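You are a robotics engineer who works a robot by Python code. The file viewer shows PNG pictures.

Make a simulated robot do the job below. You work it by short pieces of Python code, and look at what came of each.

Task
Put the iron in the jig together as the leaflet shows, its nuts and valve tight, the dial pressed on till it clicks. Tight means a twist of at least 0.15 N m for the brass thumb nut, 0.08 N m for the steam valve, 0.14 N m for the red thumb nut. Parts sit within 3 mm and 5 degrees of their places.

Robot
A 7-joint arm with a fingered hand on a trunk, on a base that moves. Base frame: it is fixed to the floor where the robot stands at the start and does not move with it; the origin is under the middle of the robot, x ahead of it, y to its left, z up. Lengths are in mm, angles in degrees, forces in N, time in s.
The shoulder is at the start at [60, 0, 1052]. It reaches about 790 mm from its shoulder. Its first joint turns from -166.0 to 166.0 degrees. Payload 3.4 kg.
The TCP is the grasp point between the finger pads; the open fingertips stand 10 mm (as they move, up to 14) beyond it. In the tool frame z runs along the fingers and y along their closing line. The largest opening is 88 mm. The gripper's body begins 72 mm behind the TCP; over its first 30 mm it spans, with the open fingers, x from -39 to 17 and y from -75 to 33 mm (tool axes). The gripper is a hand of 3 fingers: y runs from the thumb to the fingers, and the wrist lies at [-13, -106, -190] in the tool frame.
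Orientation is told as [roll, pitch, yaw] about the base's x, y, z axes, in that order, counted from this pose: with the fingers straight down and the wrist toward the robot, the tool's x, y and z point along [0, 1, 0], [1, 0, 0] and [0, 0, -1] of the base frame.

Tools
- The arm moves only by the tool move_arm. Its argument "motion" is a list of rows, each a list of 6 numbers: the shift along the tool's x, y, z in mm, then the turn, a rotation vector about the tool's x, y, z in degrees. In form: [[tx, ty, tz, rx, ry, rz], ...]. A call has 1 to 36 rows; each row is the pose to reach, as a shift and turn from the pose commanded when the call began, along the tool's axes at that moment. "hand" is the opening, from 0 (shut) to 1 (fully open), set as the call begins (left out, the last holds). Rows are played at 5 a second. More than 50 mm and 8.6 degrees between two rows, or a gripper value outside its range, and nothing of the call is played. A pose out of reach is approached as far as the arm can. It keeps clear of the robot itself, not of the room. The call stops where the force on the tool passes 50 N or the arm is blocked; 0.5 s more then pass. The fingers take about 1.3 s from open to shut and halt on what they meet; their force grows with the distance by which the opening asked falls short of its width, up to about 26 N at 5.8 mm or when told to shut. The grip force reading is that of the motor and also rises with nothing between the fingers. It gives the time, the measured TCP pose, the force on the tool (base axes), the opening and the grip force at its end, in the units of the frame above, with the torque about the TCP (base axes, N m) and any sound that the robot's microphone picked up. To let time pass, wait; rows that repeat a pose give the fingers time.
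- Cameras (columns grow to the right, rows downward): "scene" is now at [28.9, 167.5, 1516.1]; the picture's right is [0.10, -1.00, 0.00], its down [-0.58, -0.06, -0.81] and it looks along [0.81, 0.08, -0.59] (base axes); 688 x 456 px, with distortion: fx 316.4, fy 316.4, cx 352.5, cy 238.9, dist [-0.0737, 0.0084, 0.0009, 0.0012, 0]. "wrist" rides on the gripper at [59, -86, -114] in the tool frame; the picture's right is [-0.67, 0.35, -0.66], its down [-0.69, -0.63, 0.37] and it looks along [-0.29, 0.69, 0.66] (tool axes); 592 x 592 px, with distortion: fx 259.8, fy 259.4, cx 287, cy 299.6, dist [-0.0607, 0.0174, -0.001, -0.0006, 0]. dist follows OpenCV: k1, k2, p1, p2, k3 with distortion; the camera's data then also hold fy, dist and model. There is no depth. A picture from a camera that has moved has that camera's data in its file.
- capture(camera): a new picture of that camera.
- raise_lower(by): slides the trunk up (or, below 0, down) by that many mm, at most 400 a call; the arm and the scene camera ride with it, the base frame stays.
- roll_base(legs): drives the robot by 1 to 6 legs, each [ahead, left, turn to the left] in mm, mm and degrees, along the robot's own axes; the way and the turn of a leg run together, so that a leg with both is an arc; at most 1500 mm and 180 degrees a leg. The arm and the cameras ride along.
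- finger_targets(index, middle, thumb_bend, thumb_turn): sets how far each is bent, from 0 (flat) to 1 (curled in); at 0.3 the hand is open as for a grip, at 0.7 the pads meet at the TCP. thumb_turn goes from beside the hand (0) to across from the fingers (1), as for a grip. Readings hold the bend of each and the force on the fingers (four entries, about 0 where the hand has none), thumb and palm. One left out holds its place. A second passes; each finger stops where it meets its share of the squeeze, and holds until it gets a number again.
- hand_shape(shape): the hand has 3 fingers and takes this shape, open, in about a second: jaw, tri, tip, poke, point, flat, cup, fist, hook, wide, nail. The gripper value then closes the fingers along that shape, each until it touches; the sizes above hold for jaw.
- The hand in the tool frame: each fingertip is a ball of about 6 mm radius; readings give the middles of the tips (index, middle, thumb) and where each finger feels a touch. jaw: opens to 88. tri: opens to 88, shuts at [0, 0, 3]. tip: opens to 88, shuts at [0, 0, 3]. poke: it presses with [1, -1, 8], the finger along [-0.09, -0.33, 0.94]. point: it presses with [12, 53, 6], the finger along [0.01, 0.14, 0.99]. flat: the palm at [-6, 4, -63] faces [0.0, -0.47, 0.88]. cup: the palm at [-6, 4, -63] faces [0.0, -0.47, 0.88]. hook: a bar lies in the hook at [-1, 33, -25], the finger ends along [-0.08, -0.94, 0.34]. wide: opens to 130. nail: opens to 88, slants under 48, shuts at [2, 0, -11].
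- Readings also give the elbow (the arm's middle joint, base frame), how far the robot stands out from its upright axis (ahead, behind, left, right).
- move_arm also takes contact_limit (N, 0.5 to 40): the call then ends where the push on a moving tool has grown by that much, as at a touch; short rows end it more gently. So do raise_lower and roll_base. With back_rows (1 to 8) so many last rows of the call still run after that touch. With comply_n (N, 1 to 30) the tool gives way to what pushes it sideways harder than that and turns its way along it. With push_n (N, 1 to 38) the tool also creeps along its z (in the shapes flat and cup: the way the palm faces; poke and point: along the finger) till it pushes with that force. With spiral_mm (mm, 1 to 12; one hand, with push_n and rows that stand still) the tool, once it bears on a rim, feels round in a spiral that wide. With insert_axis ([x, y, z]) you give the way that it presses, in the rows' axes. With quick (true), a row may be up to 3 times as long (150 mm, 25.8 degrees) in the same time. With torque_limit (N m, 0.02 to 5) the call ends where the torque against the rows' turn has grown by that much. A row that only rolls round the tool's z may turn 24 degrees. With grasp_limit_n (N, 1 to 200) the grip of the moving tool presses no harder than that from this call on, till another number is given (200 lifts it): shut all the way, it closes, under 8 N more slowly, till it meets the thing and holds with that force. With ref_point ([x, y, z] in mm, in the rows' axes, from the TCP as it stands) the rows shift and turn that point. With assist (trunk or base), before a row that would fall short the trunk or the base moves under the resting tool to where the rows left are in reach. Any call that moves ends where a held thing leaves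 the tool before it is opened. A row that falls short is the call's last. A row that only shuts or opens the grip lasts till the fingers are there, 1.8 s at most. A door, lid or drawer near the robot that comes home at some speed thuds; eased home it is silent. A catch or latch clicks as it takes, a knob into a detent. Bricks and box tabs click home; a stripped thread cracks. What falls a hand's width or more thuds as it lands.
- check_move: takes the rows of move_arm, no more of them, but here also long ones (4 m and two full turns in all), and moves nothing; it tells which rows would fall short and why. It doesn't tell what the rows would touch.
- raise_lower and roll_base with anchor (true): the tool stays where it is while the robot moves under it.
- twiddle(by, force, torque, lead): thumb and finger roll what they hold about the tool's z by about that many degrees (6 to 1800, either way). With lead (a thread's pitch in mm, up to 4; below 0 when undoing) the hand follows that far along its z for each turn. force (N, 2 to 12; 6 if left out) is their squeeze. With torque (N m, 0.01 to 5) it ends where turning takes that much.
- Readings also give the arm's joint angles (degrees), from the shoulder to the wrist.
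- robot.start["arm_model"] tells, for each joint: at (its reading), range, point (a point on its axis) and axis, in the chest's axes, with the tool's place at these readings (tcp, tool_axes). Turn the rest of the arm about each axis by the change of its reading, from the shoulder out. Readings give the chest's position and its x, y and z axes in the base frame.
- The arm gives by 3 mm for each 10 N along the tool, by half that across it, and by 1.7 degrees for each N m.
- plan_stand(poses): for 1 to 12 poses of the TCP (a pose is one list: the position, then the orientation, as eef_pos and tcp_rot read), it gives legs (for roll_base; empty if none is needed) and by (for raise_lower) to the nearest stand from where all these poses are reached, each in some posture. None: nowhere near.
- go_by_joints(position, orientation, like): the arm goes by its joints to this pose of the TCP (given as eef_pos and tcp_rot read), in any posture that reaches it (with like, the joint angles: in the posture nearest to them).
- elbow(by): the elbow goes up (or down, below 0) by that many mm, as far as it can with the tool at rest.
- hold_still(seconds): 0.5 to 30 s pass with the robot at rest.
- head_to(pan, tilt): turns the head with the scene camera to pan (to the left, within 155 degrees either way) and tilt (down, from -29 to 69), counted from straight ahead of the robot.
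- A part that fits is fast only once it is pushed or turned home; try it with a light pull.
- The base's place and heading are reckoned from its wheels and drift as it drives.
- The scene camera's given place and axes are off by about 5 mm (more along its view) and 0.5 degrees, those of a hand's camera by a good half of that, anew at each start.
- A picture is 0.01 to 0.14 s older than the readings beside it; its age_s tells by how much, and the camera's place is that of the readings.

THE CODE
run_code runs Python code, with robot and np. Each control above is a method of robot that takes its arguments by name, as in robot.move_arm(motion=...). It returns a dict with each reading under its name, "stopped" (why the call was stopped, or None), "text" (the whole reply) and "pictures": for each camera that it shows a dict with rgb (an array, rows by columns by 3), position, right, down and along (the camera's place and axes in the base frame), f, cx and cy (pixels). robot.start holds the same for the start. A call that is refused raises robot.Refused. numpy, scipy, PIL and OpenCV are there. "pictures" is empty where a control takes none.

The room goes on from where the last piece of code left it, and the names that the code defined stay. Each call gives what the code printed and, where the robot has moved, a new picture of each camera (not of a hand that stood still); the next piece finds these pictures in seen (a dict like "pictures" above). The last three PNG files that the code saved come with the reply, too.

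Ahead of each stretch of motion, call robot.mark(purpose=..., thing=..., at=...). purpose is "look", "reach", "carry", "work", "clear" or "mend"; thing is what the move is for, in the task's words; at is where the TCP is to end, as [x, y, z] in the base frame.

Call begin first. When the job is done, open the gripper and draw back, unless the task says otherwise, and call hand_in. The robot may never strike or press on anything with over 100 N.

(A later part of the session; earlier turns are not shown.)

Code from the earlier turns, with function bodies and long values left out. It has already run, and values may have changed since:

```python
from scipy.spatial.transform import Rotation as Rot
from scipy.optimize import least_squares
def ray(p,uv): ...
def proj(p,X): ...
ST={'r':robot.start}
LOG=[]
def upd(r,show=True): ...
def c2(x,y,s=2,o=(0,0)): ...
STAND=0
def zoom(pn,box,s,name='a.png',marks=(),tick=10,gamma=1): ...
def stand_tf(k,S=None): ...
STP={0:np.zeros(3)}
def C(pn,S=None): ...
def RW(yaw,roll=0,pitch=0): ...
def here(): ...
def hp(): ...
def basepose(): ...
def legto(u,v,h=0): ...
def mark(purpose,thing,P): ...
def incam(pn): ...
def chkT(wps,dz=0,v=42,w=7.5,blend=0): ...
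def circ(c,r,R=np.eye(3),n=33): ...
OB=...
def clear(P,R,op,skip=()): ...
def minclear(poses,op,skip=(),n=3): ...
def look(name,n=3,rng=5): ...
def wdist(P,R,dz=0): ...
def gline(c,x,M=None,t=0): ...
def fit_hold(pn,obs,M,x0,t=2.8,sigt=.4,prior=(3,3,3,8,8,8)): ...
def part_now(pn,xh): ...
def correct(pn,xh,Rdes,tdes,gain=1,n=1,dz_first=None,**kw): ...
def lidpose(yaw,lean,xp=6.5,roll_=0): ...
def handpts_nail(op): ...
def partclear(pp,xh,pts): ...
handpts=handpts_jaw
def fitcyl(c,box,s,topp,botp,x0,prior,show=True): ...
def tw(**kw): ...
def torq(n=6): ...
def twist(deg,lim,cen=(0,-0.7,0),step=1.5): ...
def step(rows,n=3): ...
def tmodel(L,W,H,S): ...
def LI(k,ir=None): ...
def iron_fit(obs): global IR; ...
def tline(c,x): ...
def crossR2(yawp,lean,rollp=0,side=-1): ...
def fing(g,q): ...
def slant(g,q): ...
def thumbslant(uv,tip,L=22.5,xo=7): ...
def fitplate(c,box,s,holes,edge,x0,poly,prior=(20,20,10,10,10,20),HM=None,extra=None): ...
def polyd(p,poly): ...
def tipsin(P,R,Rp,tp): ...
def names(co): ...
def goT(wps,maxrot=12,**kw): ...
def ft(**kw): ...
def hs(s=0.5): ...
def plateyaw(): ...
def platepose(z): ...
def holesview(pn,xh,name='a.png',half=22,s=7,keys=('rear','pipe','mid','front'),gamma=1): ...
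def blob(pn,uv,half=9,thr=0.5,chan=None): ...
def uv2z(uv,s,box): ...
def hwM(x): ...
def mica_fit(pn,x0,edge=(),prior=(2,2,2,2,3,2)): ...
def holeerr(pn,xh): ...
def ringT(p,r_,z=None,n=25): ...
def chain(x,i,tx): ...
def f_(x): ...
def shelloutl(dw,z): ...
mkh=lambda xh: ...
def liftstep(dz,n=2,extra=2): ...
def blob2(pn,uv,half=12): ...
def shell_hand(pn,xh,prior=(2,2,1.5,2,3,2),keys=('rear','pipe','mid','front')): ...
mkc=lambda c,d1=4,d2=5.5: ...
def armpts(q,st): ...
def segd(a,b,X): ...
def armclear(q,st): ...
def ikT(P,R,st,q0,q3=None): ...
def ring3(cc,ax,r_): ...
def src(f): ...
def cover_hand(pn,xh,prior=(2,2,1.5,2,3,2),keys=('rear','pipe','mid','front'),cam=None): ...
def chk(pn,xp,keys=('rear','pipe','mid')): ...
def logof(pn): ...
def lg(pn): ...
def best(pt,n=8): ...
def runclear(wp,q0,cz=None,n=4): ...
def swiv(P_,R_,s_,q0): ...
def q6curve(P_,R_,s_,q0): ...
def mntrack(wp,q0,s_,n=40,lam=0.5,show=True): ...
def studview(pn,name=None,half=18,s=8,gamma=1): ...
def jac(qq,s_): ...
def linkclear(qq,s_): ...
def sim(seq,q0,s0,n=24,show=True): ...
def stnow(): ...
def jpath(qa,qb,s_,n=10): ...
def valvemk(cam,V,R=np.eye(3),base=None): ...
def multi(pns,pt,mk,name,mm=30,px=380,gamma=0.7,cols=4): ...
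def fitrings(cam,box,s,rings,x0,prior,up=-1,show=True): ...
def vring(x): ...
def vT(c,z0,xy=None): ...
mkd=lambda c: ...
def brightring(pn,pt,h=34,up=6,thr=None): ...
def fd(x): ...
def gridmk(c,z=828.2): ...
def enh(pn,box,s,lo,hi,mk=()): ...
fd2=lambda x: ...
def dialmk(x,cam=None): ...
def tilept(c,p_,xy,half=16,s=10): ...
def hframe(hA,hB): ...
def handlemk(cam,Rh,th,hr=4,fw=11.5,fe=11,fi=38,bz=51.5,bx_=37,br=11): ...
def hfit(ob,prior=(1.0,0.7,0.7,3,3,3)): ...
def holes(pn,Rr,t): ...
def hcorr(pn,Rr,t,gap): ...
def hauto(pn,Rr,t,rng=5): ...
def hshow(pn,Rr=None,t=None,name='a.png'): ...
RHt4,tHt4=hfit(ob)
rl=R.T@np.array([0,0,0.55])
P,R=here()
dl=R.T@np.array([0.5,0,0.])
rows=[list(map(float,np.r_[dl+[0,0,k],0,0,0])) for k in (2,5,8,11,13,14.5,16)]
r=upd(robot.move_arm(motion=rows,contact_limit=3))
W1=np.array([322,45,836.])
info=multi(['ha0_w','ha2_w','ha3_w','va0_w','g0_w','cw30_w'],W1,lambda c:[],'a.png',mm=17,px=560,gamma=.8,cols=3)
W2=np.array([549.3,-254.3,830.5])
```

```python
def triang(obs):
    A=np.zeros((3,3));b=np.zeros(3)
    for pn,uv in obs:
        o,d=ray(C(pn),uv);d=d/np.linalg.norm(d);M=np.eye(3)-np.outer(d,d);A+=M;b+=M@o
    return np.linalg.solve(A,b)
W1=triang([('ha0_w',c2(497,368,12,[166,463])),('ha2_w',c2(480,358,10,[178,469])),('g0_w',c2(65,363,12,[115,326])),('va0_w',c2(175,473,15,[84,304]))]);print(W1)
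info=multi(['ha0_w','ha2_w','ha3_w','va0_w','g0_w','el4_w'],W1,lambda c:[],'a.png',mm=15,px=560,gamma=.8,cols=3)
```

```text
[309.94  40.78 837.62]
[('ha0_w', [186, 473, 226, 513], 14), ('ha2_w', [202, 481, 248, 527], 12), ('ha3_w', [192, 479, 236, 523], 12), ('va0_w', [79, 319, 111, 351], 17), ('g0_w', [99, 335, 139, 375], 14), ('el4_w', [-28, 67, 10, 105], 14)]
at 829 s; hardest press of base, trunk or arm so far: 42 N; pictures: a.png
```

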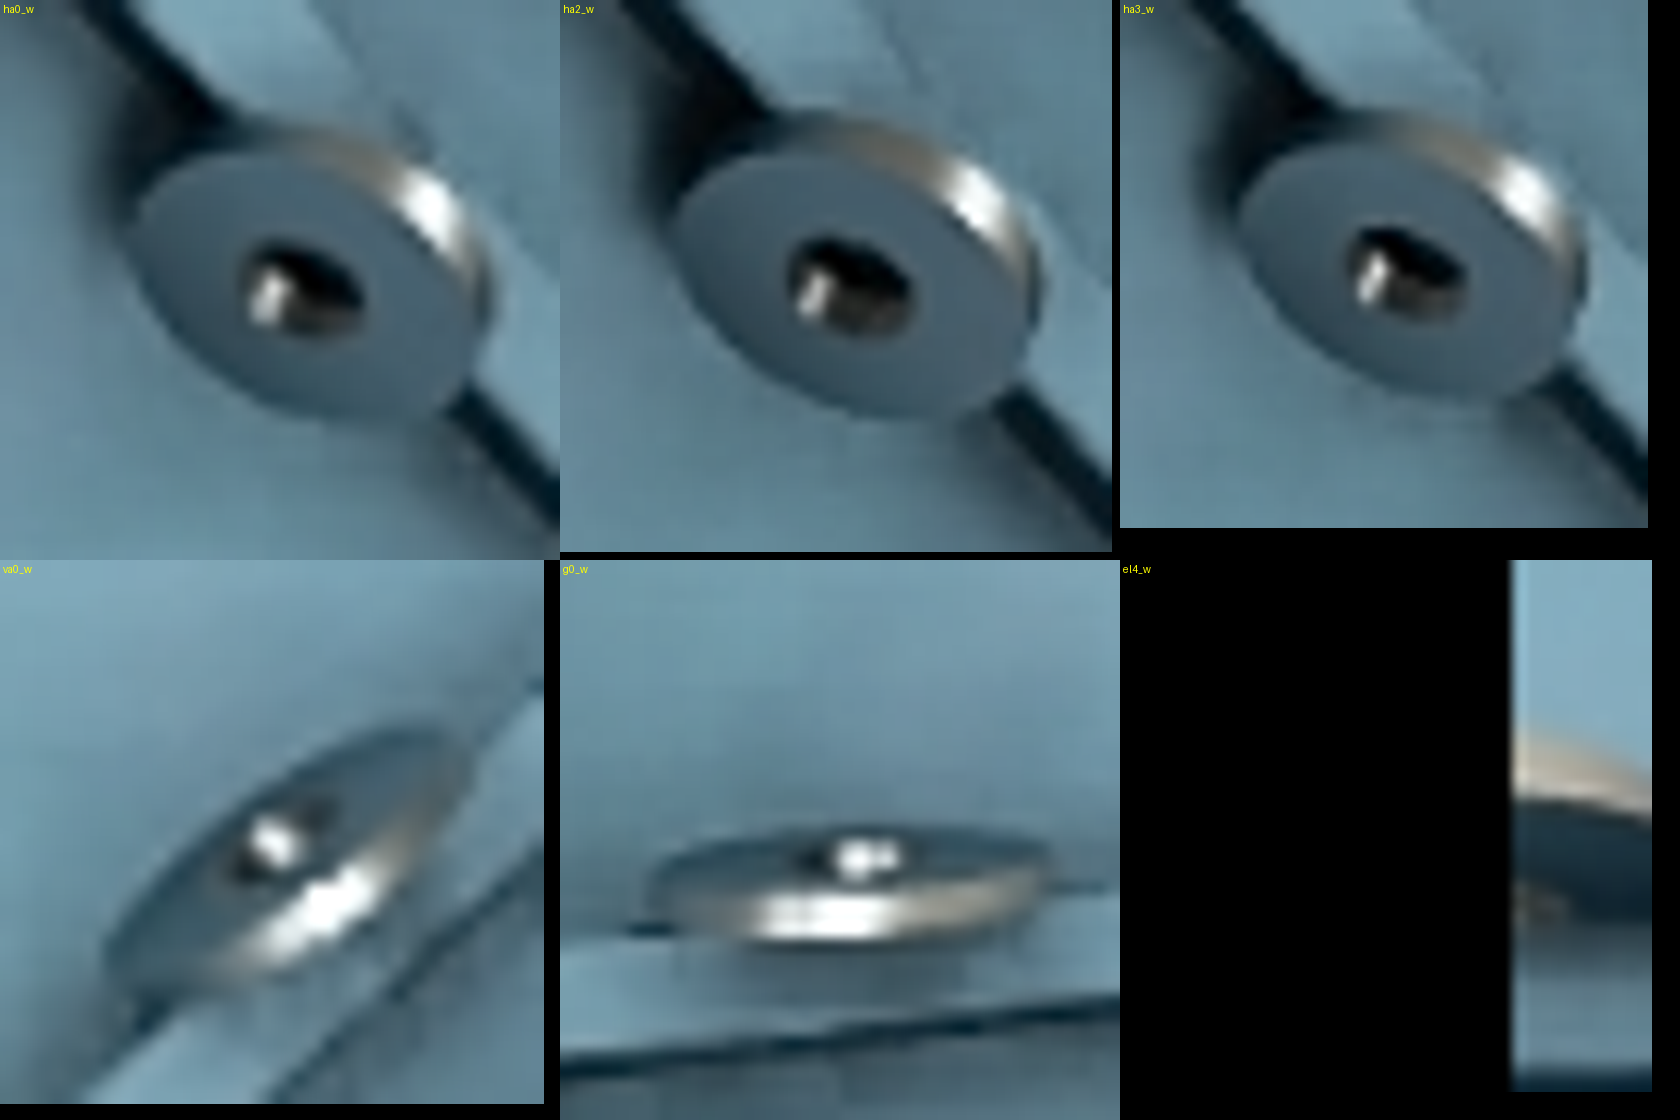

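```python
def P_(box,s,pts): return np.array([c2(x,y,s,box) for x,y in pts])
def wR(tilt,az): return Rot.from_euler('xz',[-tilt,az],degrees=True).as_matrix()
def ringres(c,cen,r_,Rr,pts):
    q=proj(c,circ(cen,r_,Rr,361));e=[]
    for p in pts:
        i=np.argmin(np.linalg.norm(q[:-1]-p,axis=1));tv=q[i+1]-q[i-1 if i else -2];n=np.array([tv[1],-tv[0]])/np.linalg.norm(tv);e.append((p-q[i])@n)
    return e
wo=[('ha0_w',0,P_([186,473],14,[(133,230),(160,175),(215,152),(285,160),(360,192),(430,250),(470,315),(468,370),(440,408),(380,420),(290,407),(215,362),(160,300)])),
('ha2_w',0,P_([202,481],12,[(118,232),(150,178),(210,152),(280,160),(360,195),(430,255),(468,320),(462,370),(425,410),(350,420),(270,400),(195,352),(140,295)])),
('va0_w',0,P_([79,319],17,[(105,395),(150,325),(230,245),(320,185),(400,163),(445,175)])),('va0_w',1,P_([79,319],17,[(470,230),(420,305),(350,370),(270,418),(200,438)])),
('g0_w',0,P_([99,335],14,[(90,320),(150,288),(250,270),(350,266),(440,275),(490,295)])),('g0_w',1,P_([99,335],14,[(470,340),(400,370),(300,385),(200,382),(130,368)])),
('ha0_w',1,P_([186,473],14,[(290,125),(360,137),(430,175),(475,230),(495,295)]))]
def fw_(x):
    Rr=wR(x[3],x[4]);return np.concatenate([ringres(C(pn),x[:3]-k*x[6]*Rr[:,2],x[5],Rr,pts) for pn,k,pts in wo])
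so_=least_squares(fw_,[*W1,65,0,9,2.5],loss='soft_l1',f_scale=.4,diff_step=None,x_scale=[1,1,1,5,5,1,1]);xw=so_.x;print(xw.round(2),np.std(so_.fun))
Rw1=wR(xw[3],xw[4]);print('normal',Rw1[:,2],'mid',xw[:3]-xw[6]/2*Rw1[:,2],'lowest',min(circ(xw[:3]-xw[6]*Rw1[:,2],xw[5],Rw1)[:,2]))
def wmk(c,cen,Rr,r_=9.2,t=2.5): return [(proj(c,circ(cen,r_,Rr)),(0,255,0),'l'),(proj(c,circ(cen-t*Rr[:,2],r_,Rr)),(0,255,255),'l'),(proj(c,circ(cen,3.4,Rr)),(255,0,0),'l')]
railmk=lambda c:[(proj(c,np.array([[u_,v_,z_] for u_ in np.linspace(290,330,9)])),(255,255,0),'l') for v_,z_ in ((33,837),(38.5,837),(38.5,828.2))]
multi(['ha0_w','ha2_w','ha3_w','va0_w','g0_w','hb0_w'],W1,lambda c:wmk(c,xw[:3],Rw1,xw[5],xw[6])+railmk(c),'a.png',mm=15,px=560,gamma=.8,cols=3)
wo2=[('da0_w',0,P_([245,287],14,[(280,124),(225,150),(197,220),(205,295),(250,370),(310,410),(365,415),(420,375),(440,300),(420,220),(370,160)])),('da0_w',1,P_([245,287],14,[(180,200),(175,270),(205,350),(260,410)])),
('m3_w',0,P_([209,220],18,[(235,105),(180,130),(163,200),(195,280),(260,340),(340,365),(405,350),(432,285),(405,205),(330,135)])),
('ma1_w',0,P_([267,186],16,[(205,140),(165,165),(160,225),(205,305),(280,375),(350,400),(395,360),(385,290),(330,215),(265,160)]))]
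def fw2(x): return np.concatenate([ringres(C(pn),np.r_[x[:2],x[2]-k*x[4]],x[3],np.eye(3),pts) for pn,k,pts in wo2])
so_=least_squares(fw2,[549.3,-254.3,830.7,9,2.5],loss='soft_l1',f_scale=.4);print(so_.x.round(2),np.std(so_.fun));xw2=so_.x
```

```text
[309.53  40.72 837.34  67.95  -0.32   8.88   2.31] 0.36575653135106284
normal [0.01 0.93 0.38] mid [309.52  39.65 836.91] lowest 828.250270542357
[('ha0_w', [186, 473, 226, 513], 14), ('ha2_w', [202, 481, 248, 527], 12), ('ha3_w', [192, 479, 236, 523], 12), ('va0_w', [79, 319, 111, 351], 17), ('g0_w', [99, 335, 139, 375], 14), ('hb0_w', [215, 198, 239, 222], 23)]
[ 550.98 -254.56  831.69    9.01    2.28] 0.5237329604373224
at 829 s; hardest press of base, trunk or arm so far: 42 N; pictures: a.png
```

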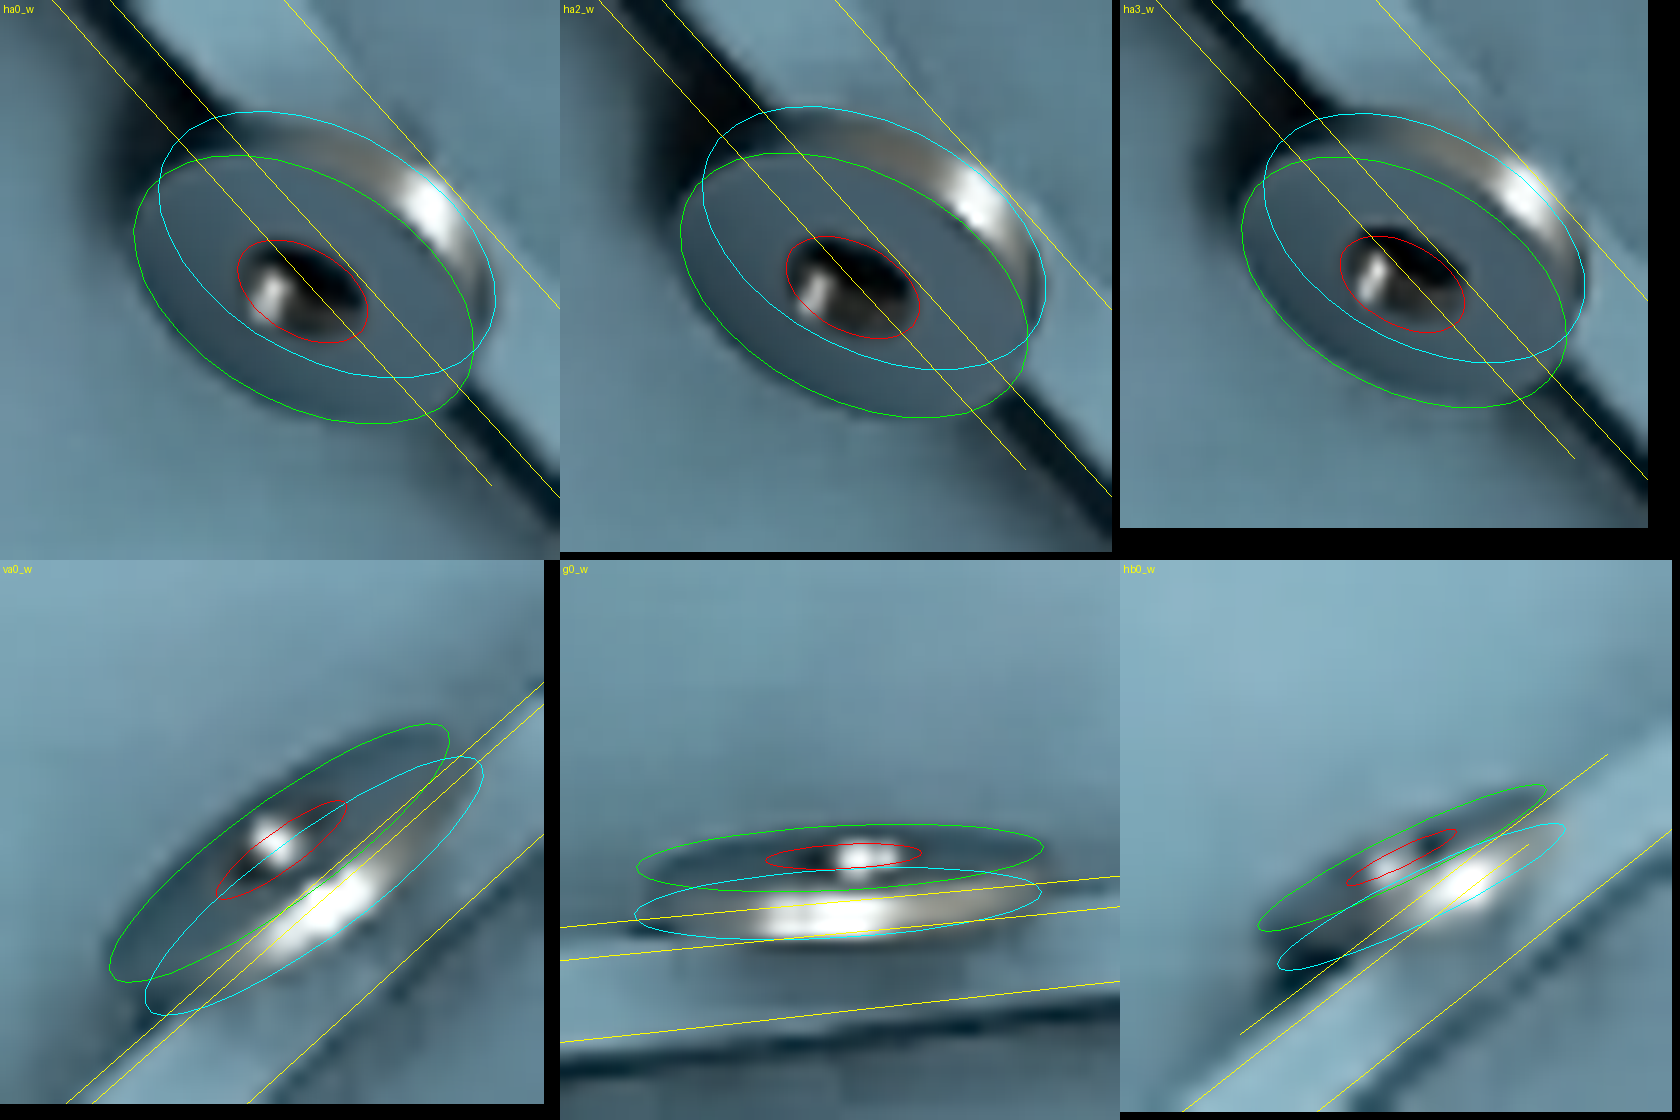

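```python
for e in LOG:
    if e.get('shape')=='nail': print(e['time'],e['opening'],e['fingertips'],e['finger forces'][0],e['finger forces'][4]) if e['time']<260 else None
q_=np.array(ST['r']['joint angles']);s_=stnow()
seq=[((126,-55,985),RW(0,0,0)),((230,-10,965),RW(5,0,0)),((309.5,22,860),RW(0,0,0)),((309.5,22,835),None),((309.5,44,835),None),((309.5,53,824),RW(8,0,0)),((290,53,900),None),((200,40,940),None),((124.3,24.6,925),RW(10,0,0)),((124.3,24.6,900),None),((124.3,24.6,990),None),((340,-120,975),RW(-5,0,0)),((551,-254.6,850),RW(-15,0,0)),((551,-254.6,824),None)]
qq=sim(seq,q_,s_)
for yw in (-5,-15,-25):
  for z_ in (824,835,850): print(yw,z_,chkT([((340,-120,975),RW(-5,0,0)),((500,-230,870),RW(yw,0,0)),((551,-254.6,z_),RW(yw,0,0))]))
```

```text
115.2 76.4 [[1.2, 49.5, 2.3], [-8.1, -2.9, -37.7], [-0.9, -48.8, 2.6]] 0.0 0.0
118.3 53.1 [[0.9, 27.8, -8.9], [-7.8, -2.6, -46.6], [0.1, -29.6, -6.1]] 0.0 0.0
118.8 53.1 [[0.9, 27.8, -8.9], [-7.8, -2.6, -46.6], [0.1, -29.6, -6.1]] 0.1 0.0
120.5 53.1 [[0.9, 27.8, -8.9], [-7.8, -2.6, -46.6], [0.1, -29.6, -6.1]] 0.0 0.0
122.1 48.1 [[0.0, 29.7, -11.2], [-7.5, -3.1, -39.8], [0.0, -30.3, -11.3]] 0.6 0.0
123.1 48.2 [[0.0, 29.7, -11.2], [-7.5, -3.1, -39.8], [0.0, -30.3, -11.3]] 4.2 0.1
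124.8 32.4 [[0.9, 21.6, -11.0], [-8.1, -2.6, -45.2], [-0.4, -23.3, -11.7]] 5.9 5.6
126.3 31.5 [[1.0, 20.3, -11.1], [-8.1, -2.6, -45.2], [0.4, -22.9, -10.6]] 3.3 3.5
129.6 29.5 [[0.7, 20.9, -9.8], [-7.6, -2.0, -46.2], [0.4, -22.9, -10.6]] 3.4 3.2
131.1 29.7 [[0.7, 20.9, -9.8], [-7.5, -2.7, -45.3], [0.4, -22.9, -10.6]] 3.8 3.6
135.5 29.7 [[0.7, 20.9, -9.8], [-7.5, -2.7, -45.3], [0.4, -22.9, -10.6]] 3.3 3.1
137.1 29.7 [[0.7, 20.9, -9.8], [-7.5, -2.7, -45.3], [0.4, -22.9, -10.6]] 3.3 3.1
138.3 29.7 [[0.7, 20.9, -9.8], [-7.5, -2.7, -45.3], [0.4, -22.9, -10.6]] 3.3 3.1
139.8 29.7 [[0.7, 20.9, -9.8], [-7.5, -2.7, -45.3], [0.4, -22.9, -10.6]] 3.3 3.1
141.1 42.6 [[0.1, 28.1, -10.2], [-7.7, -3.3, -40.5], [-0.8, -28.8, -10.8]] 0.0 0.0
144.2 42.6 [[0.1, 28.1, -10.2], [-7.7, -3.3, -40.5], [-0.8, -28.8, -10.8]] 0.0 0.0
145.7 42.6 [[0.1, 28.1, -10.2], [-7.7, -3.3, -40.5], [-0.8, -28.8, -10.8]] 0.0 0.1
149.4 42.6 [[0.1, 28.1, -10.2], [-7.7, -3.3, -40.5], [-0.8, -28.8, -10.8]] 0.0 0.2
150.5 42.6 [[0.1, 28.1, -10.2], [-7.7, -3.3, -40.5], [-0.8, -28.8, -10.8]] 0.0 0.0
151.7 42.6 [[0.1, 28.1, -10.2], [-7.7, -3.3, -40.5], [-0.8, -28.8, -10.8]] 0.2 0.0
153.2 43.6 [[0.1, 27.5, -10.8], [-7.7, -3.3, -40.5], [-0.3, -28.3, -12.3]] 2.6 0.5
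154.3 36.4 [[0.8, 20.7, -11.2], [-7.7, -3.3, -40.5], [-0.4, -26.2, -11.5]] 3.3 0.9
154.8 32.6 [[0.8, 20.7, -11.2], [-7.6, -3.1, -44.0], [-0.1, -23.4, -11.1]] 4.6 5.0
156.2 30.7 [[1.6, 20.7, -9.7], [-8.4, -1.4, -44.7], [1.2, -22.6, -10.7]] 3.4 3.4
160.9 30.7 [[1.7, 20.9, -9.4], [-7.9, -2.4, -46.0], [0.3, -22.9, -11.2]] 3.7 3.6
162.4 30.5 [[1.7, 20.9, -9.4], [-7.9, -2.4, -46.0], [0.3, -22.9, -11.2]] 3.7 3.6
165.2 30.5 [[1.7, 20.9, -9.4], [-7.9, -2.4, -46.0], [0.3, -22.9, -11.2]] 3.5 3.4
166.9 30.1 [[1.0, 19.3, -11.3], [-8.0, -2.5, -45.6], [1.8, -24.1, -10.9]] 3.7 3.6
167.8 30.2 [[1.0, 19.3, -11.3], [-8.0, -2.5, -45.6], [1.8, -24.1, -10.9]] 3.4 3.5
168.5 30.2 [[1.0, 19.3, -11.3], [-8.0, -2.5, -45.6], [0.8, -23.4, -11.2]] 4.0 4.0
169.9 30.2 [[1.0, 19.3, -11.3], [-8.0, -2.5, -45.6], [0.8, -23.4, -11.2]] 3.7 4.4
171.6 30.2 [[1.0, 19.3, -11.3], [-8.0, -2.5, -45.6], [0.8, -23.4, -11.2]] 4.0 4.4
173.0 43.4 [[-0.3, 28.2, -11.2], [-7.5, -3.4, -39.8], [1.1, -29.2, -11.2]] 0.0 0.0
174.8 43.5 [[-0.3, 28.2, -11.2], [-8.4, -2.6, -38.9], [1.1, -29.2, -11.2]] 0.0 0.0
[126. -55. 985.] [0. 0. 0.] [-173. -109.    1.  873.] q [-51 -48 -15 124 -35  74  40] elbow [-212. -249. 1071.] leaflet,table [127  57] q6min 69 lim 15 err 0.0
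[230. -10. 965.] [0. 0. 5.] [-173. -109.    1.  873.] q [-59 -26 -30 112 -32  58  33] elbow [-141. -192. 1121.] leaflet,table [45 57] q6min 58 lim 23 err 0.0
[310.  22. 860.] [0. 0. 0.] [-173. -109.    1.  873.] q [-60   0 -40 111 -21  35  34] elbow [ -79.  -95. 1133.] leaflet,table [18 57] q6min 35 lim 33 err 0.0
[310.  22. 835.] [0. 0. 0.] [-173. -109.    1.  873.] q [-60   3 -41 114 -21  30  35] elbow [ -74.  -87. 1132.] leaflet,table [44 57] q6min 30 lim 33 err 0.0
[310.  44. 835.] [0. 0. 0.] [-173. -109.    1.  873.] q [-61   5 -39 112 -21  31  39] elbow [ -70.  -76. 1130.] leaflet,table [29 57] q6min 30 lim 33 err 0.0
[310.  53. 824.] [0. 0. 8.] [-173. -109.    1.  873.] q [-58   6 -37 113 -12  26  23] elbow [ -66.  -74. 1129.] leaflet,table [30 57] q6min 26 lim 34 err 0.0
[290.  53. 900.] [0. 0. 8.] [-173. -109.    1.  873.] q [-61  -4 -35 108 -19  41  28] elbow [ -91. -111. 1135.] leaflet,table [16 57] q6min 27 lim 34 err 0.0
[200.  40. 940.] [0. 0. 8.] [-173. -109.    1.  873.] q [-59 -26 -22 119 -33  55  41] elbow [-143. -187. 1122.] leaflet,table [-19  57] q6min 42 lim 28 err 0.0
[124.  25. 925.] [ 0.  0. 10.] [-173. -109.    1.  873.] q [-58 -42 -12 133 -34  61  46] elbow [-185. -239. 1089.] leaflet,table [39 57] q6min 55 lim 14 err 0.0
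[124.  25. 900.] [ 0.  0. 10.] [-173. -109.    1.  873.] q [-57 -42 -12 138 -35  57  48] elbow [-187. -239. 1089.] leaflet,table [54 57] q6min 57 lim 9 err 0.0
[124.  25. 990.] [ 0.  0. 10.] [-173. -109.    1.  873.] q [-59 -39 -12 119 -31  71  42] elbow [-176. -233. 1096.] leaflet,table [54 57] q6min 57 lim 10 err 0.0
[ 340. -120.  975.] [ 0.  0. -5.] [-173. -109.    1.  873.] q [-69   1 -72  90  -1  53   3] elbow [ -77. -108. 1133.] leaflet,table [72 57] q6min 53 lim 28 err 0.0
[ 551. -255.  850.] [  0.   0. -15.] [-173. -109.    1.  873.] q [  5  68 -51  19  50  64  -6] elbow [ 135. -154.  950.] leaflet,table [129  27] q6min 52 lim -2 err 33.5
[ 551. -255.  824.] [  0.   0. -15.] [-173. -109.    1.  873.] q [ 25  84 -60 -23  58  73  12] elbow [ 114. -241.  884.] leaflet,table [130   0] q6min 49 lim -76 err 194.5
-5 824 would fall short: row 13, 14 (row 13: the arm is stretched; short by 19.0 mm and 0.0 degrees; no clear posture reaches the last pose from here; it does with the base 100.0 mm ahead and 0.0 to the left; it does with the tool turned by [4.0, -30.0, 0.0] degrees about the base axes; with assist the robot looks for a place from which the rows are in reach)
-5 835 would fall short: row 13, 14 (row 13: the arm is stretched; short by 19.0 mm and 0.0 degrees; no clear posture reaches the last pose from here; it does with the base 100.0 mm ahead and 0.0 to the left; it does with the tool turned by [4.0, -30.0, 0.0] degrees about the base axes; with assist the robot looks for a place from which the rows are in reach)
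-5 850 would fall short: row 13, 14 (row 13: the arm is stretched; short by 19.0 mm and 0.0 degrees; no clear posture reaches the last pose from here; it does with the base 100.0 mm ahead and 0.0 to the left; it does with the tool turned by [4.0, -30.0, 0.0] degrees about the base axes; with assist the robot looks for a place from which the rows are in reach)
-15 824 would fall short: row 13, 14 (row 13: the arm is stretched; short by 13.0 mm and 0.0 degrees; the last pose is in reach with the trunk moved by 150.0 mm; with assist the robot looks for a place from which the rows are in reach)
-15 835 would fall short: row 13, 14 (row 13: the arm is stretched; short by 14.0 mm and 0.0 degrees; the last pose is in reach with the trunk moved by 150.0 mm; with assist the robot looks for a place from which the rows are in reach)
-15 850 would fall short: row 13, 14 (row 13: the arm is stretched; short by 14.0 mm and 0.0 degrees; the last pose is in reach with the trunk moved by 150.0 mm; with assist the robot looks for a place from which the rows are in reach)
-25 824 would fall short: row 13, 14 (row 13: the arm is stretched; short by 11.0 mm and 0.0 degrees; no clear posture reaches the last pose from here; it does with the base 100.0 mm ahead and 0.0 to the left; it does with the tool turned by [16.0, -25.0, 0.0] degrees about the base axes; with assist the robot looks for a place from which the rows are in reach)
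-25 835 would fall short: row 13, 14 (row 13: the arm is stretched; short by 15.0 mm and 0.0 degrees; the last pose is in reach with the trunk moved by 150.0 mm; with assist the robot looks for a place from which the rows are in reach)
-25 850 would fall short: row 13, 14 (row 13: the arm is stretched; short by 15.0 mm and 0.0 degrees; no clear posture reaches the last pose from here; it does with the base 100.0 mm ahead and 0.0 to the left; it does with the tool turned by [16.0, -25.0, 0.0] degrees about the base axes; with assist the robot looks for a place from which the rows are in reach)
at 829 s; hardest press of base, trunk or arm so far: 42 N; pictures: scene, wrist
```

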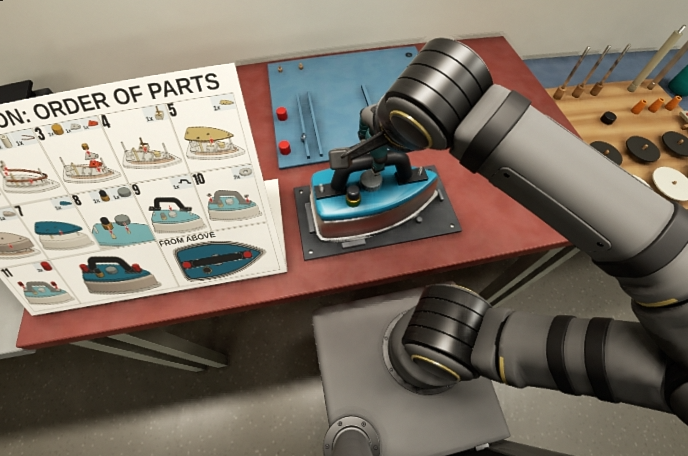

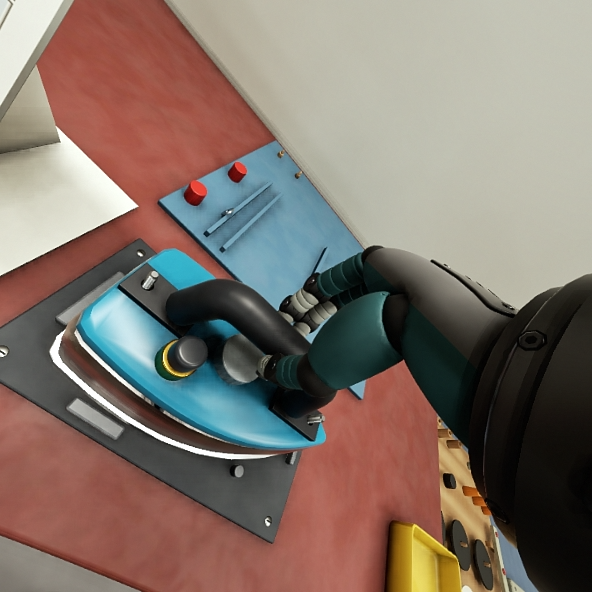

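```python
print([(k,np.round(v,1).tolist() if not isinstance(v,dict) else v) for k,v in (STP.items() if isinstance(STP,dict) else enumerate(STP))][:20])
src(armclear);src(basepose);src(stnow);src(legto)
import itertools
for e in LOG:
    pass
xs={}
for e in LOG:
    k=tuple(np.round(np.array(e['robot x, y, heading'])/3)*3);xs.setdefault(k,[]).append(e['chest position'][2])
A_,b_=stand_tf(STAND)
for k,v in xs.items(): print((A_@np.array([k[0],k[1],0])+b_).round()[:2],round(k[2]-12.2),min(v),max(v),len(v))
```

```text
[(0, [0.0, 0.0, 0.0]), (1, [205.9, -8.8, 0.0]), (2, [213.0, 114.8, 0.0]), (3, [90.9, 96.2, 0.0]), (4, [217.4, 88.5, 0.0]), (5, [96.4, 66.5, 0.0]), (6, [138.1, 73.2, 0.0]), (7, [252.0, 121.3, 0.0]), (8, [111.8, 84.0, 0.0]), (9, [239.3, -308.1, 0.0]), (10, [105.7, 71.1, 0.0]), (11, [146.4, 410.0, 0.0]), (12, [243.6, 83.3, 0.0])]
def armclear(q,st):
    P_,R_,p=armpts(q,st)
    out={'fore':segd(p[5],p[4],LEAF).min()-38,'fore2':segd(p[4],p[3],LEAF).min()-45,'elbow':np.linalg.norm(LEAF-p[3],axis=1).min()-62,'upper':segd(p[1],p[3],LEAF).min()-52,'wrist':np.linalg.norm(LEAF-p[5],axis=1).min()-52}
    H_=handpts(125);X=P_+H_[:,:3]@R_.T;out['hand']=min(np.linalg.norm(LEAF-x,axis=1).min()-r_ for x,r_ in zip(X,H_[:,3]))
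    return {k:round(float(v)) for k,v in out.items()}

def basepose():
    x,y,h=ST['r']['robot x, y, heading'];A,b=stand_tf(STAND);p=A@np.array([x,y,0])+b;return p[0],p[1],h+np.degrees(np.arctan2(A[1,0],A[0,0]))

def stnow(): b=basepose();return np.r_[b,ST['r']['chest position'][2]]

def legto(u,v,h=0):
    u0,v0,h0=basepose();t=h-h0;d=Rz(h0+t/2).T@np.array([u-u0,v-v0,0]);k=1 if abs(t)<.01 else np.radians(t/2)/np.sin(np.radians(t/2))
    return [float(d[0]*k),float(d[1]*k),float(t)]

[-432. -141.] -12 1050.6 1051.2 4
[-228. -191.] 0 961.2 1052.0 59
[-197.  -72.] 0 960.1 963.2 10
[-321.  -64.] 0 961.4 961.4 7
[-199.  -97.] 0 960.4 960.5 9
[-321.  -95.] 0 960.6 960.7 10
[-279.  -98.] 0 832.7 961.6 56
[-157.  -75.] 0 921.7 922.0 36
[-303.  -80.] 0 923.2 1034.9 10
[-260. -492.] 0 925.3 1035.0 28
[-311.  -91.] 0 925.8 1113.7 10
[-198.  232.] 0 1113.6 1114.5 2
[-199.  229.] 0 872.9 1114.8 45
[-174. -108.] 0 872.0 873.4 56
at 829 s; hardest press of base, trunk or arm so far: 42 N; pictures: none, as the robot has not moved
```

```python
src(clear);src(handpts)
def sethandle():
    rs,fs=LI('rs:stud').copy(),LI('fs:stud').copy();rs[2]=fs[2]=901;Rh,th=hframe(fs,rs);W=lambda p:th+Rh@np.array(p,float)
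    OB['handle']=('s',W([-37,0,49]),W([37,0,49]),11.5);OB['h2']=('s',W([-55,0,0]),W([-37,0,49]),11.5);OB['h3']=('s',W([55,0,0]),W([37,0,49]),11.5)
sethandle()
for k in ('slA','slB','ls','pipe','shaft'): OB.pop(k,None) if k in('slA','slB') else None
print(OB)
q_=np.array(ST['r']['joint angles']);s_=stnow()
seq=[((126,-55,985),RW(0,0,0)),((200,-35,975),RW(8,0,0)),((280,0,910),RW(10,0,0)),((309.5,22,850),RW(4,0,0)),((309.5,22,835),None),((309.5,44,835),None),((309.5,53,824),RW(10,0,0)),((309,51,845),None),((285,22,885),RW(16,0,0)),((215,0,935),RW(20,0,0)),((150,14,940),RW(16,0,0)),((124.3,24.6,925),RW(10,0,0)),((124.3,24.6,900),None)]
qq=sim(seq,q_,s_)
Rl_=None
for p_,R_ in seq:
    Rl_=R_ if R_ is not None else Rl_;print(p_,minclear([(np.array(p_,float),Rl_)],30,skip=('rs','rs2','ls','pipe','shaft')))
```

```text
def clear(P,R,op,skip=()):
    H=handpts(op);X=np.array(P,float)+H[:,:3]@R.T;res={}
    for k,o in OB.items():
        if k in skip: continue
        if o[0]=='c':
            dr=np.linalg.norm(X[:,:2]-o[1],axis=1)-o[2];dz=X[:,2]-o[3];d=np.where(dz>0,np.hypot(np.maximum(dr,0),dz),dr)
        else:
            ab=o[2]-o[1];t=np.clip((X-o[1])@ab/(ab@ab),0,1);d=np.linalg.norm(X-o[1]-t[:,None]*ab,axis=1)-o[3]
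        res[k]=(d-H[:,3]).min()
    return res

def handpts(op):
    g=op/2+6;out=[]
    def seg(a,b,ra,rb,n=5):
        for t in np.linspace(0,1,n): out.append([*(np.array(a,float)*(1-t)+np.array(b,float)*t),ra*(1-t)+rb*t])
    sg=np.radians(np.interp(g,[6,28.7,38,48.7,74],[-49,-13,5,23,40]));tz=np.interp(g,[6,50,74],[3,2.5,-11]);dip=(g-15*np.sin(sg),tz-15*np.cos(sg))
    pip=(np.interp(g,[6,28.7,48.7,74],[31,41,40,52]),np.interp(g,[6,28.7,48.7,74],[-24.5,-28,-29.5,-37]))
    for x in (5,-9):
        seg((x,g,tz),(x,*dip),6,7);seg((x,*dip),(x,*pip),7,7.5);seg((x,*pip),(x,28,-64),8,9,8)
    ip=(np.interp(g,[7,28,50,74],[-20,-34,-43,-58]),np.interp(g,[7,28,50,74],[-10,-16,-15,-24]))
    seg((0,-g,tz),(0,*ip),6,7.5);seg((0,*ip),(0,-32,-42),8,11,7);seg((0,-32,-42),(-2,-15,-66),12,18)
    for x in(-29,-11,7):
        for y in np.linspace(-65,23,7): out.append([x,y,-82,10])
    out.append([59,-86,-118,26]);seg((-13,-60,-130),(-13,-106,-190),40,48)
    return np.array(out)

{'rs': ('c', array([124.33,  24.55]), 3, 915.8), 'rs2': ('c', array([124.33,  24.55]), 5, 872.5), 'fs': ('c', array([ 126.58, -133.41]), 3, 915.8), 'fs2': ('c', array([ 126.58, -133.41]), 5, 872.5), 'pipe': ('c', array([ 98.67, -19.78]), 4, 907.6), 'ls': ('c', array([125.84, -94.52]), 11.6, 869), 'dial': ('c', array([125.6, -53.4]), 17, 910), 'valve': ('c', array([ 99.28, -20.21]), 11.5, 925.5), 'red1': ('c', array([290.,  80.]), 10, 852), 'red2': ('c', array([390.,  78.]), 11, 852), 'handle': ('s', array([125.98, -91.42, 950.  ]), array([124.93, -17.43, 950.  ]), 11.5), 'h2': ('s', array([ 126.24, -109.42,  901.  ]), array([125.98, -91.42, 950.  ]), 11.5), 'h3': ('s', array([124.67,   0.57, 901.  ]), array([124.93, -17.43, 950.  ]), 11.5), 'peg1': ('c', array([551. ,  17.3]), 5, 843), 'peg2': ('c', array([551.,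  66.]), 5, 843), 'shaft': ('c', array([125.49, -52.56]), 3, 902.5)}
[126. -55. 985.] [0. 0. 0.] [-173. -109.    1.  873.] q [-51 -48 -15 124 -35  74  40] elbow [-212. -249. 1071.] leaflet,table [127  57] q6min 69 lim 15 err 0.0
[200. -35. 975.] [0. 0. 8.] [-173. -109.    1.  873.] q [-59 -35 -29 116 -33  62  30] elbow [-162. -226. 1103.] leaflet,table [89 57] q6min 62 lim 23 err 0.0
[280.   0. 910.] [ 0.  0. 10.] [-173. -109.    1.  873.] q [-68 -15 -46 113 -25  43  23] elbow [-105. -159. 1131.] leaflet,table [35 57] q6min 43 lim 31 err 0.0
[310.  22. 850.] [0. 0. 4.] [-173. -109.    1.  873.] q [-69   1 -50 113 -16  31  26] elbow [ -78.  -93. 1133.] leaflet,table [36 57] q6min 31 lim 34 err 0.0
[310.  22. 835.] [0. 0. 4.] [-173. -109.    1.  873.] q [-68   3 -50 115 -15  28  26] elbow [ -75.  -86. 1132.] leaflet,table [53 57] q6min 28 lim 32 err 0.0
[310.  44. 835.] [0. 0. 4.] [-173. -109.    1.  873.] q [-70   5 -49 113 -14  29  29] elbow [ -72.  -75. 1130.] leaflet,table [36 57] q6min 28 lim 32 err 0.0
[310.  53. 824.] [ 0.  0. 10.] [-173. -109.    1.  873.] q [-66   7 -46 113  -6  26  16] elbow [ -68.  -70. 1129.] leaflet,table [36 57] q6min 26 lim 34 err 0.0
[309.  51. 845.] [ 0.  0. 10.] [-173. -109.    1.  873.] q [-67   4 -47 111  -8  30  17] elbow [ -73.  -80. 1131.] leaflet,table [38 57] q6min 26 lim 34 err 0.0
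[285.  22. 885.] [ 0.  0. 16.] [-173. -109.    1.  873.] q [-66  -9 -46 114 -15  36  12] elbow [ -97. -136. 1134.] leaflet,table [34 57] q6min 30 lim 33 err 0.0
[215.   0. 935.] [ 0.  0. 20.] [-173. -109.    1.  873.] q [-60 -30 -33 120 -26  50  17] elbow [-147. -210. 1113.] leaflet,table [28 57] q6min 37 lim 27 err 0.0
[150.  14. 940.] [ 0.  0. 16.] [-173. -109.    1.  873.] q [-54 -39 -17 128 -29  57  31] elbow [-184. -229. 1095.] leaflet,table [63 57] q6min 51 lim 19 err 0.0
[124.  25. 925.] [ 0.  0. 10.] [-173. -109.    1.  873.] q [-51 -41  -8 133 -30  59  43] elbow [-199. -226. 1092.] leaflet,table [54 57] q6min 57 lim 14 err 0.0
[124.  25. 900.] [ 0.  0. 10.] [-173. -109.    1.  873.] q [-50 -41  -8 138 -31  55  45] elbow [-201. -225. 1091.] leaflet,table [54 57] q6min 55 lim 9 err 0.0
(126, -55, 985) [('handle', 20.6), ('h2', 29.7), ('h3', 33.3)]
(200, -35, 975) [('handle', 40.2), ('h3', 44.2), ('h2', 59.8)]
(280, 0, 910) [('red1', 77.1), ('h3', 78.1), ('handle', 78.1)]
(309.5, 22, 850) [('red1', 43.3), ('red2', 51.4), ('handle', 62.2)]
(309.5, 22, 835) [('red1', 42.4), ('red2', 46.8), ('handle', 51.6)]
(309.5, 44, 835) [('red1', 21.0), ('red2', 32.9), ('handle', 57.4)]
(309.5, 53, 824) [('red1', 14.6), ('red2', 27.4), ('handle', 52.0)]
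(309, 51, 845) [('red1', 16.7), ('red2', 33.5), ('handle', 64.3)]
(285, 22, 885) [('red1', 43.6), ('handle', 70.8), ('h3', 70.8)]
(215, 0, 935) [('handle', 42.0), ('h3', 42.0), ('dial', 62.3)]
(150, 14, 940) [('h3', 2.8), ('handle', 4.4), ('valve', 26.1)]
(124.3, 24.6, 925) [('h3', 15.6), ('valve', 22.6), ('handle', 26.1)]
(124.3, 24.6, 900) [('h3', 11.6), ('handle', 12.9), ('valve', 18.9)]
at 829 s; hardest press of base, trunk or arm so far: 42 N; pictures: none, as the robot has not moved
```

```python
mark('clear','handle',(126,-55,985))
P,R=here()
r=upd(robot.move_arm(motion=[[0]*6,[0]*6,[0,0,-8,0,0,0],[0,0,-24,0,0,0],[0,0,-36,0,0,0]],hand=0.48));hp()
look('hb1')
mark('reach','washer',(309.5,22,850))
r=upd(robot.hand_shape(shape='nail'),False)
r=goT([((200,-35,978),RW(6,0,0)),((280,0,910),RW(8,0,0)),((309.5,22,850),RW(0,0,0))],v=30,blend=0.6,extra=1,hand=0,grasp_limit_n=10)
print(r['fingertips'],r['finger forces'])
P_,R_=look('wa0');c_=C('wa0_w');uv=proj(c_,W1)[0]
zoom('wa0_w',[uv[0]-60,uv[1]-60,uv[0]+80,uv[1]+60],8,'a.png',wmk(c_,xw[:3],Rw1,8.9,2.3),gamma=.8)
c_=C('hb1_w');sethandle();rs,fs=LI('rs:stud').copy(),LI('fs:stud').copy();rs[2]=fs[2]=901;Rh_,th_=hframe(fs,rs)
zoom('hb1_w',[90,250,350,470],5,'b.png',handlemk(c_,Rh_,th_,fw=11.6,fe=11.2,hr=3.75,bz=49),gamma=.7)
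```

```text
t 832.1 pos [523.7, 198.0, 984.0] rot [0.0, -0.2, 12.6] F [-0.2, -0.4, -0.4] T [0.04, 0.0, 0.02] open 40.7 gf 0.1 stop None
    {"joints allow a turn about the tool's z of": [100.0, -140.0], 'hardest press of base, trunk or arm so far': '42 N', 'stops so far': 1}
  T: [124.9 -56.1 984. ] yaw 0.4 roll 0.0 pitch -0.2 q [-51, -48, -15, 124, -34, 73, 39] chest z 872.8
  cam says [125.58 -55.52 984.86] [ 0.11 -0.29  0.34] ['pAB', 'pCD', 'pDA', 'mAB', 'mDA']
t 836.1 pos [687.6, 314.5, 849.1] rot [0.0, 0.0, 12.2] F [1.1, -0.9, 0.4] T [0.0, -0.01, 0.01] open 12.8 gf 0.1 stop None
    {"joints allow a turn about the tool's z of": [120.0, -10.0], 'hardest press of base, trunk or arm so far': '42 N', 'stops so far': 1}
  T: [309.8  23.1 849.1] yaw -0.0 roll 0.0 pitch 0.0 q [-63, 2, -44, 112, -19, 33, 32] chest z 872.6
[[3.5, 9.5, -9.9], [-7.5, -4.0, -40.0], [1.9, -15.2, -10.6]] [0.1, 0.0, 0.1, 0.0, 0.0, 0.1]
  cam says [311.52  23.21 849.25] [-0.02  0.02 -0.12] ['mAB', 'mCD', 'mDA']
at 836 s; hardest press of base, trunk or arm so far: 42 N; pictures: scene, wrist, a.png, b.png
```

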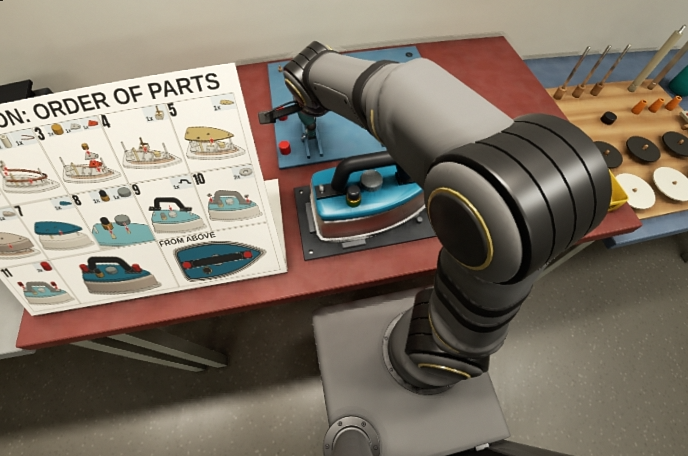

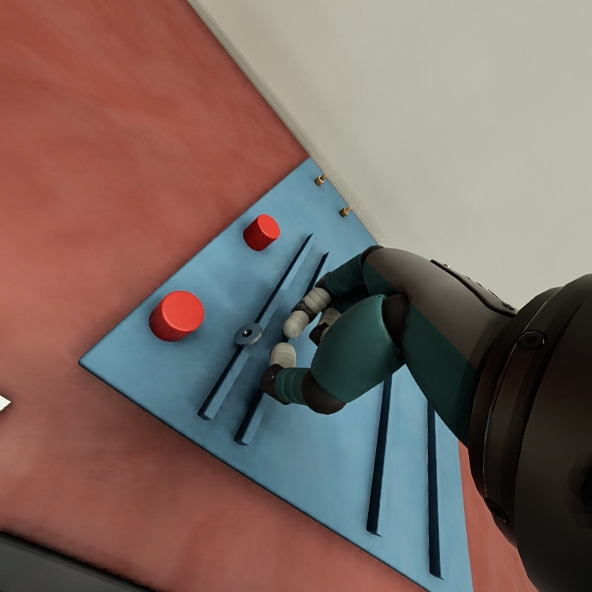

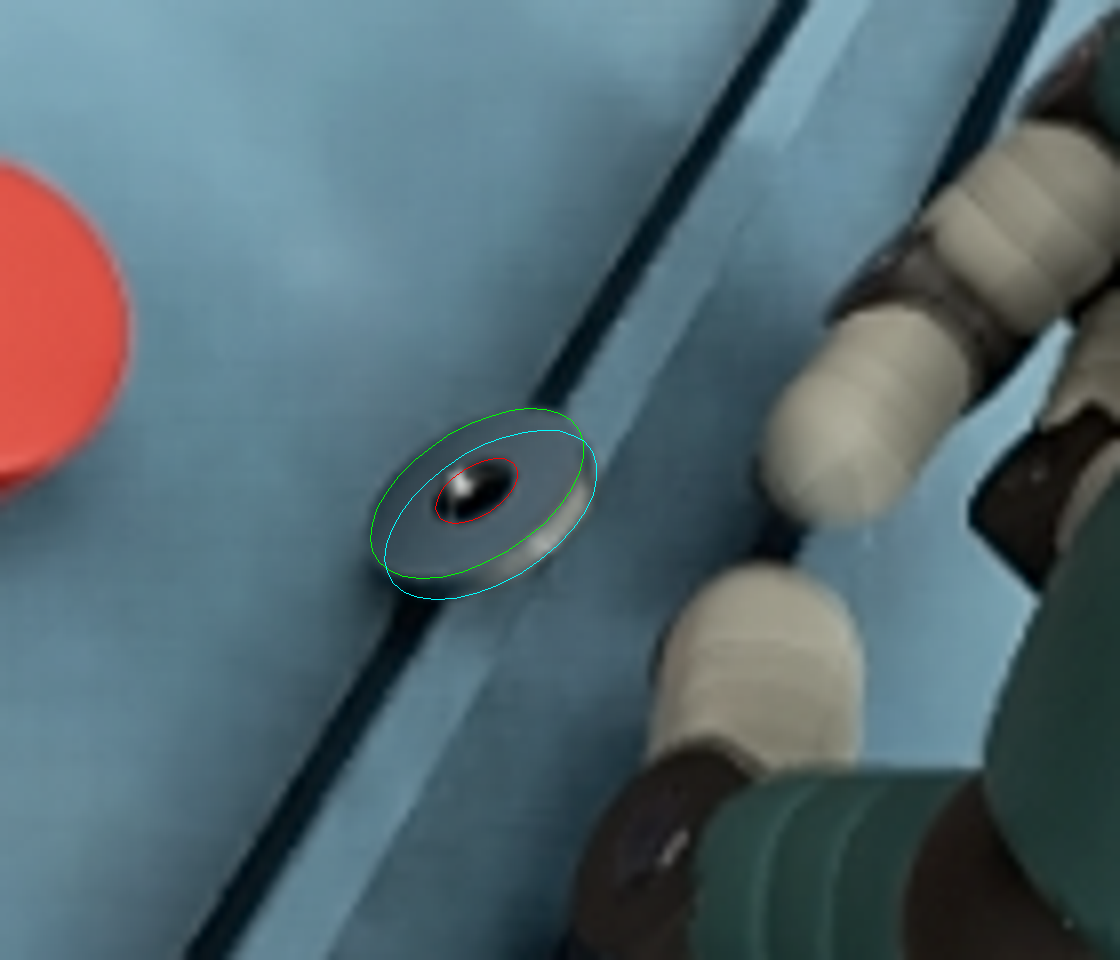

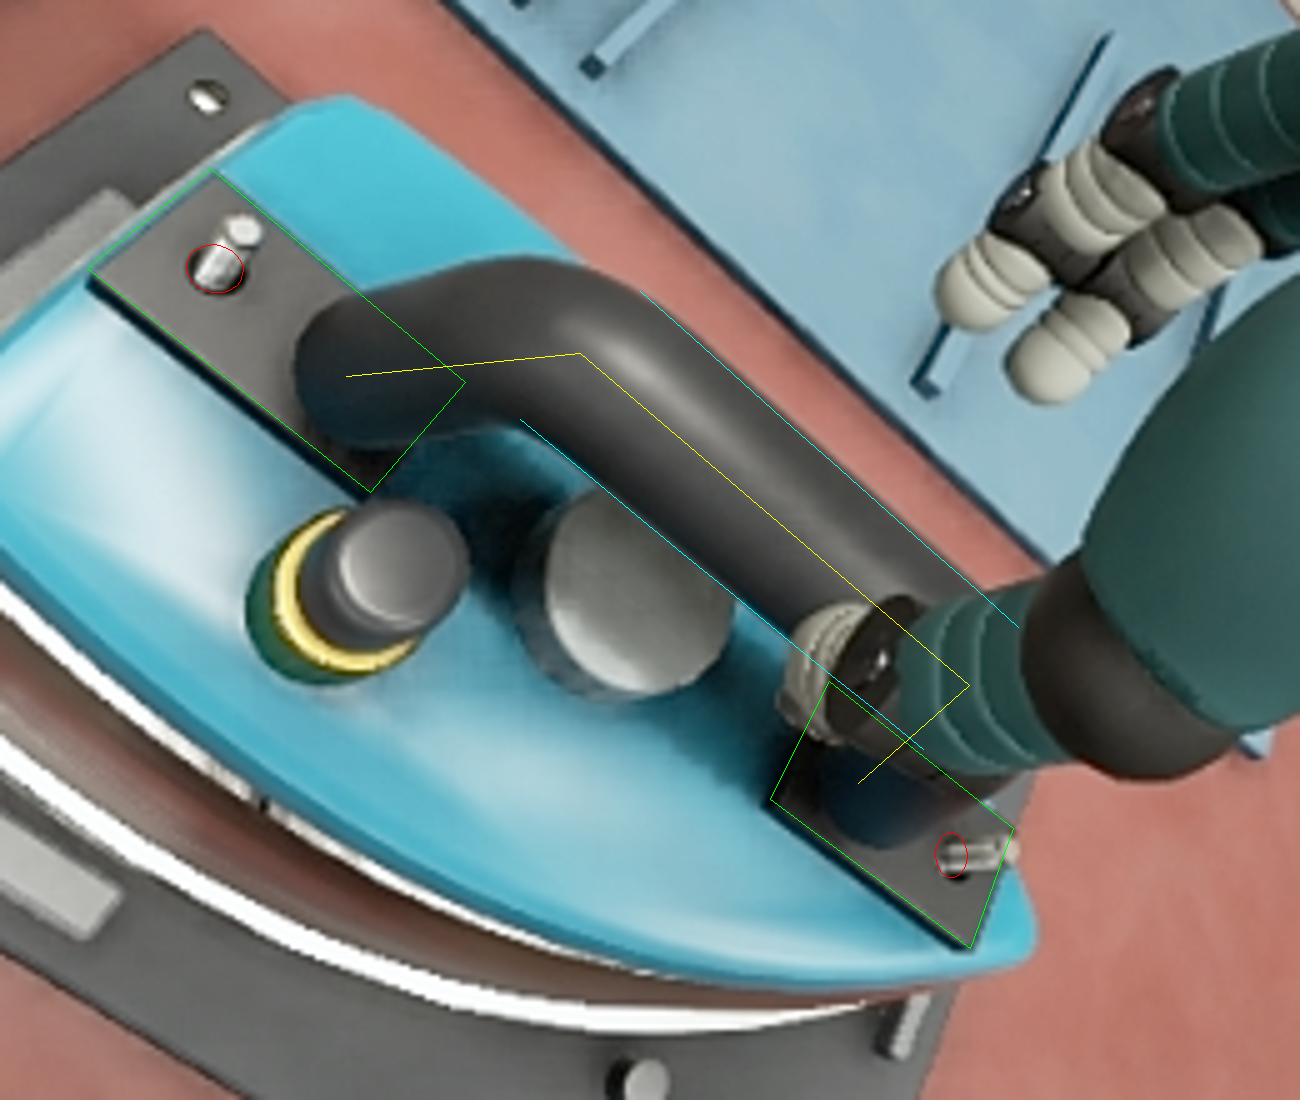

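```python
mark('work','washer',(311,41,835))
P,R=here();Pc_,Rc_=incam('wa0_w');off=P-Pc_
r=goT([(np.array([311.2,23.5,835.2])+off,RW(0,0,0)),(np.array([311.2,41,835.0])+off,RW(0,0,0))],v=5,contact_limit=2.5,extra=2)
print(r['fingertips'],r['finger forces'])
P_,R_=look('wa1');c_=C('wa1_w');uv=proj(c_,np.array([309.5,53,830.5]))[0]
zoom('wa1_w',[uv[0]-60,uv[1]-60,uv[0]+80,uv[1]+60],8,'a.png',wmk(c_,np.array([309.5,53,830.5]),np.eye(3),8.9,2.3),gamma=.8)
```

```text
t 838.5 pos [682.8, 332.7, 836.3] rot [0.0, 0.0, 12.2] F [-0.4, -0.3, -0.3] T [-0.04, -0.01, -0.01] open 0.0 gf 10.1 stop None
    {'mean force': [0.33, 0.02, 0.26], "joints allow a turn about the tool's z of": [120.0, -10.0], 'hardest press of base, trunk or arm so far': '42 N', 'stops so far': 1}
  T: [308.9  41.9 836.3] yaw -0.0 roll 0.0 pitch 0.0 q [-64, 5, -43, 112, -19, 31, 36] chest z 872.6
[[4.7, 2.0, -11.1], [-7.3, -2.2, -48.7], [1.0, -5.9, -12.2]] [0.0, 0.1, 0.0, 0.0, 0.0, 0.0]
  cam says [310.07  41.66 836.41] [ 0.03  0.02 -0.07] ['mAB', 'mCD', 'mDA']
at 839 s; hardest press of base, trunk or arm so far: 42 N; pictures: scene, wrist, a.png
```

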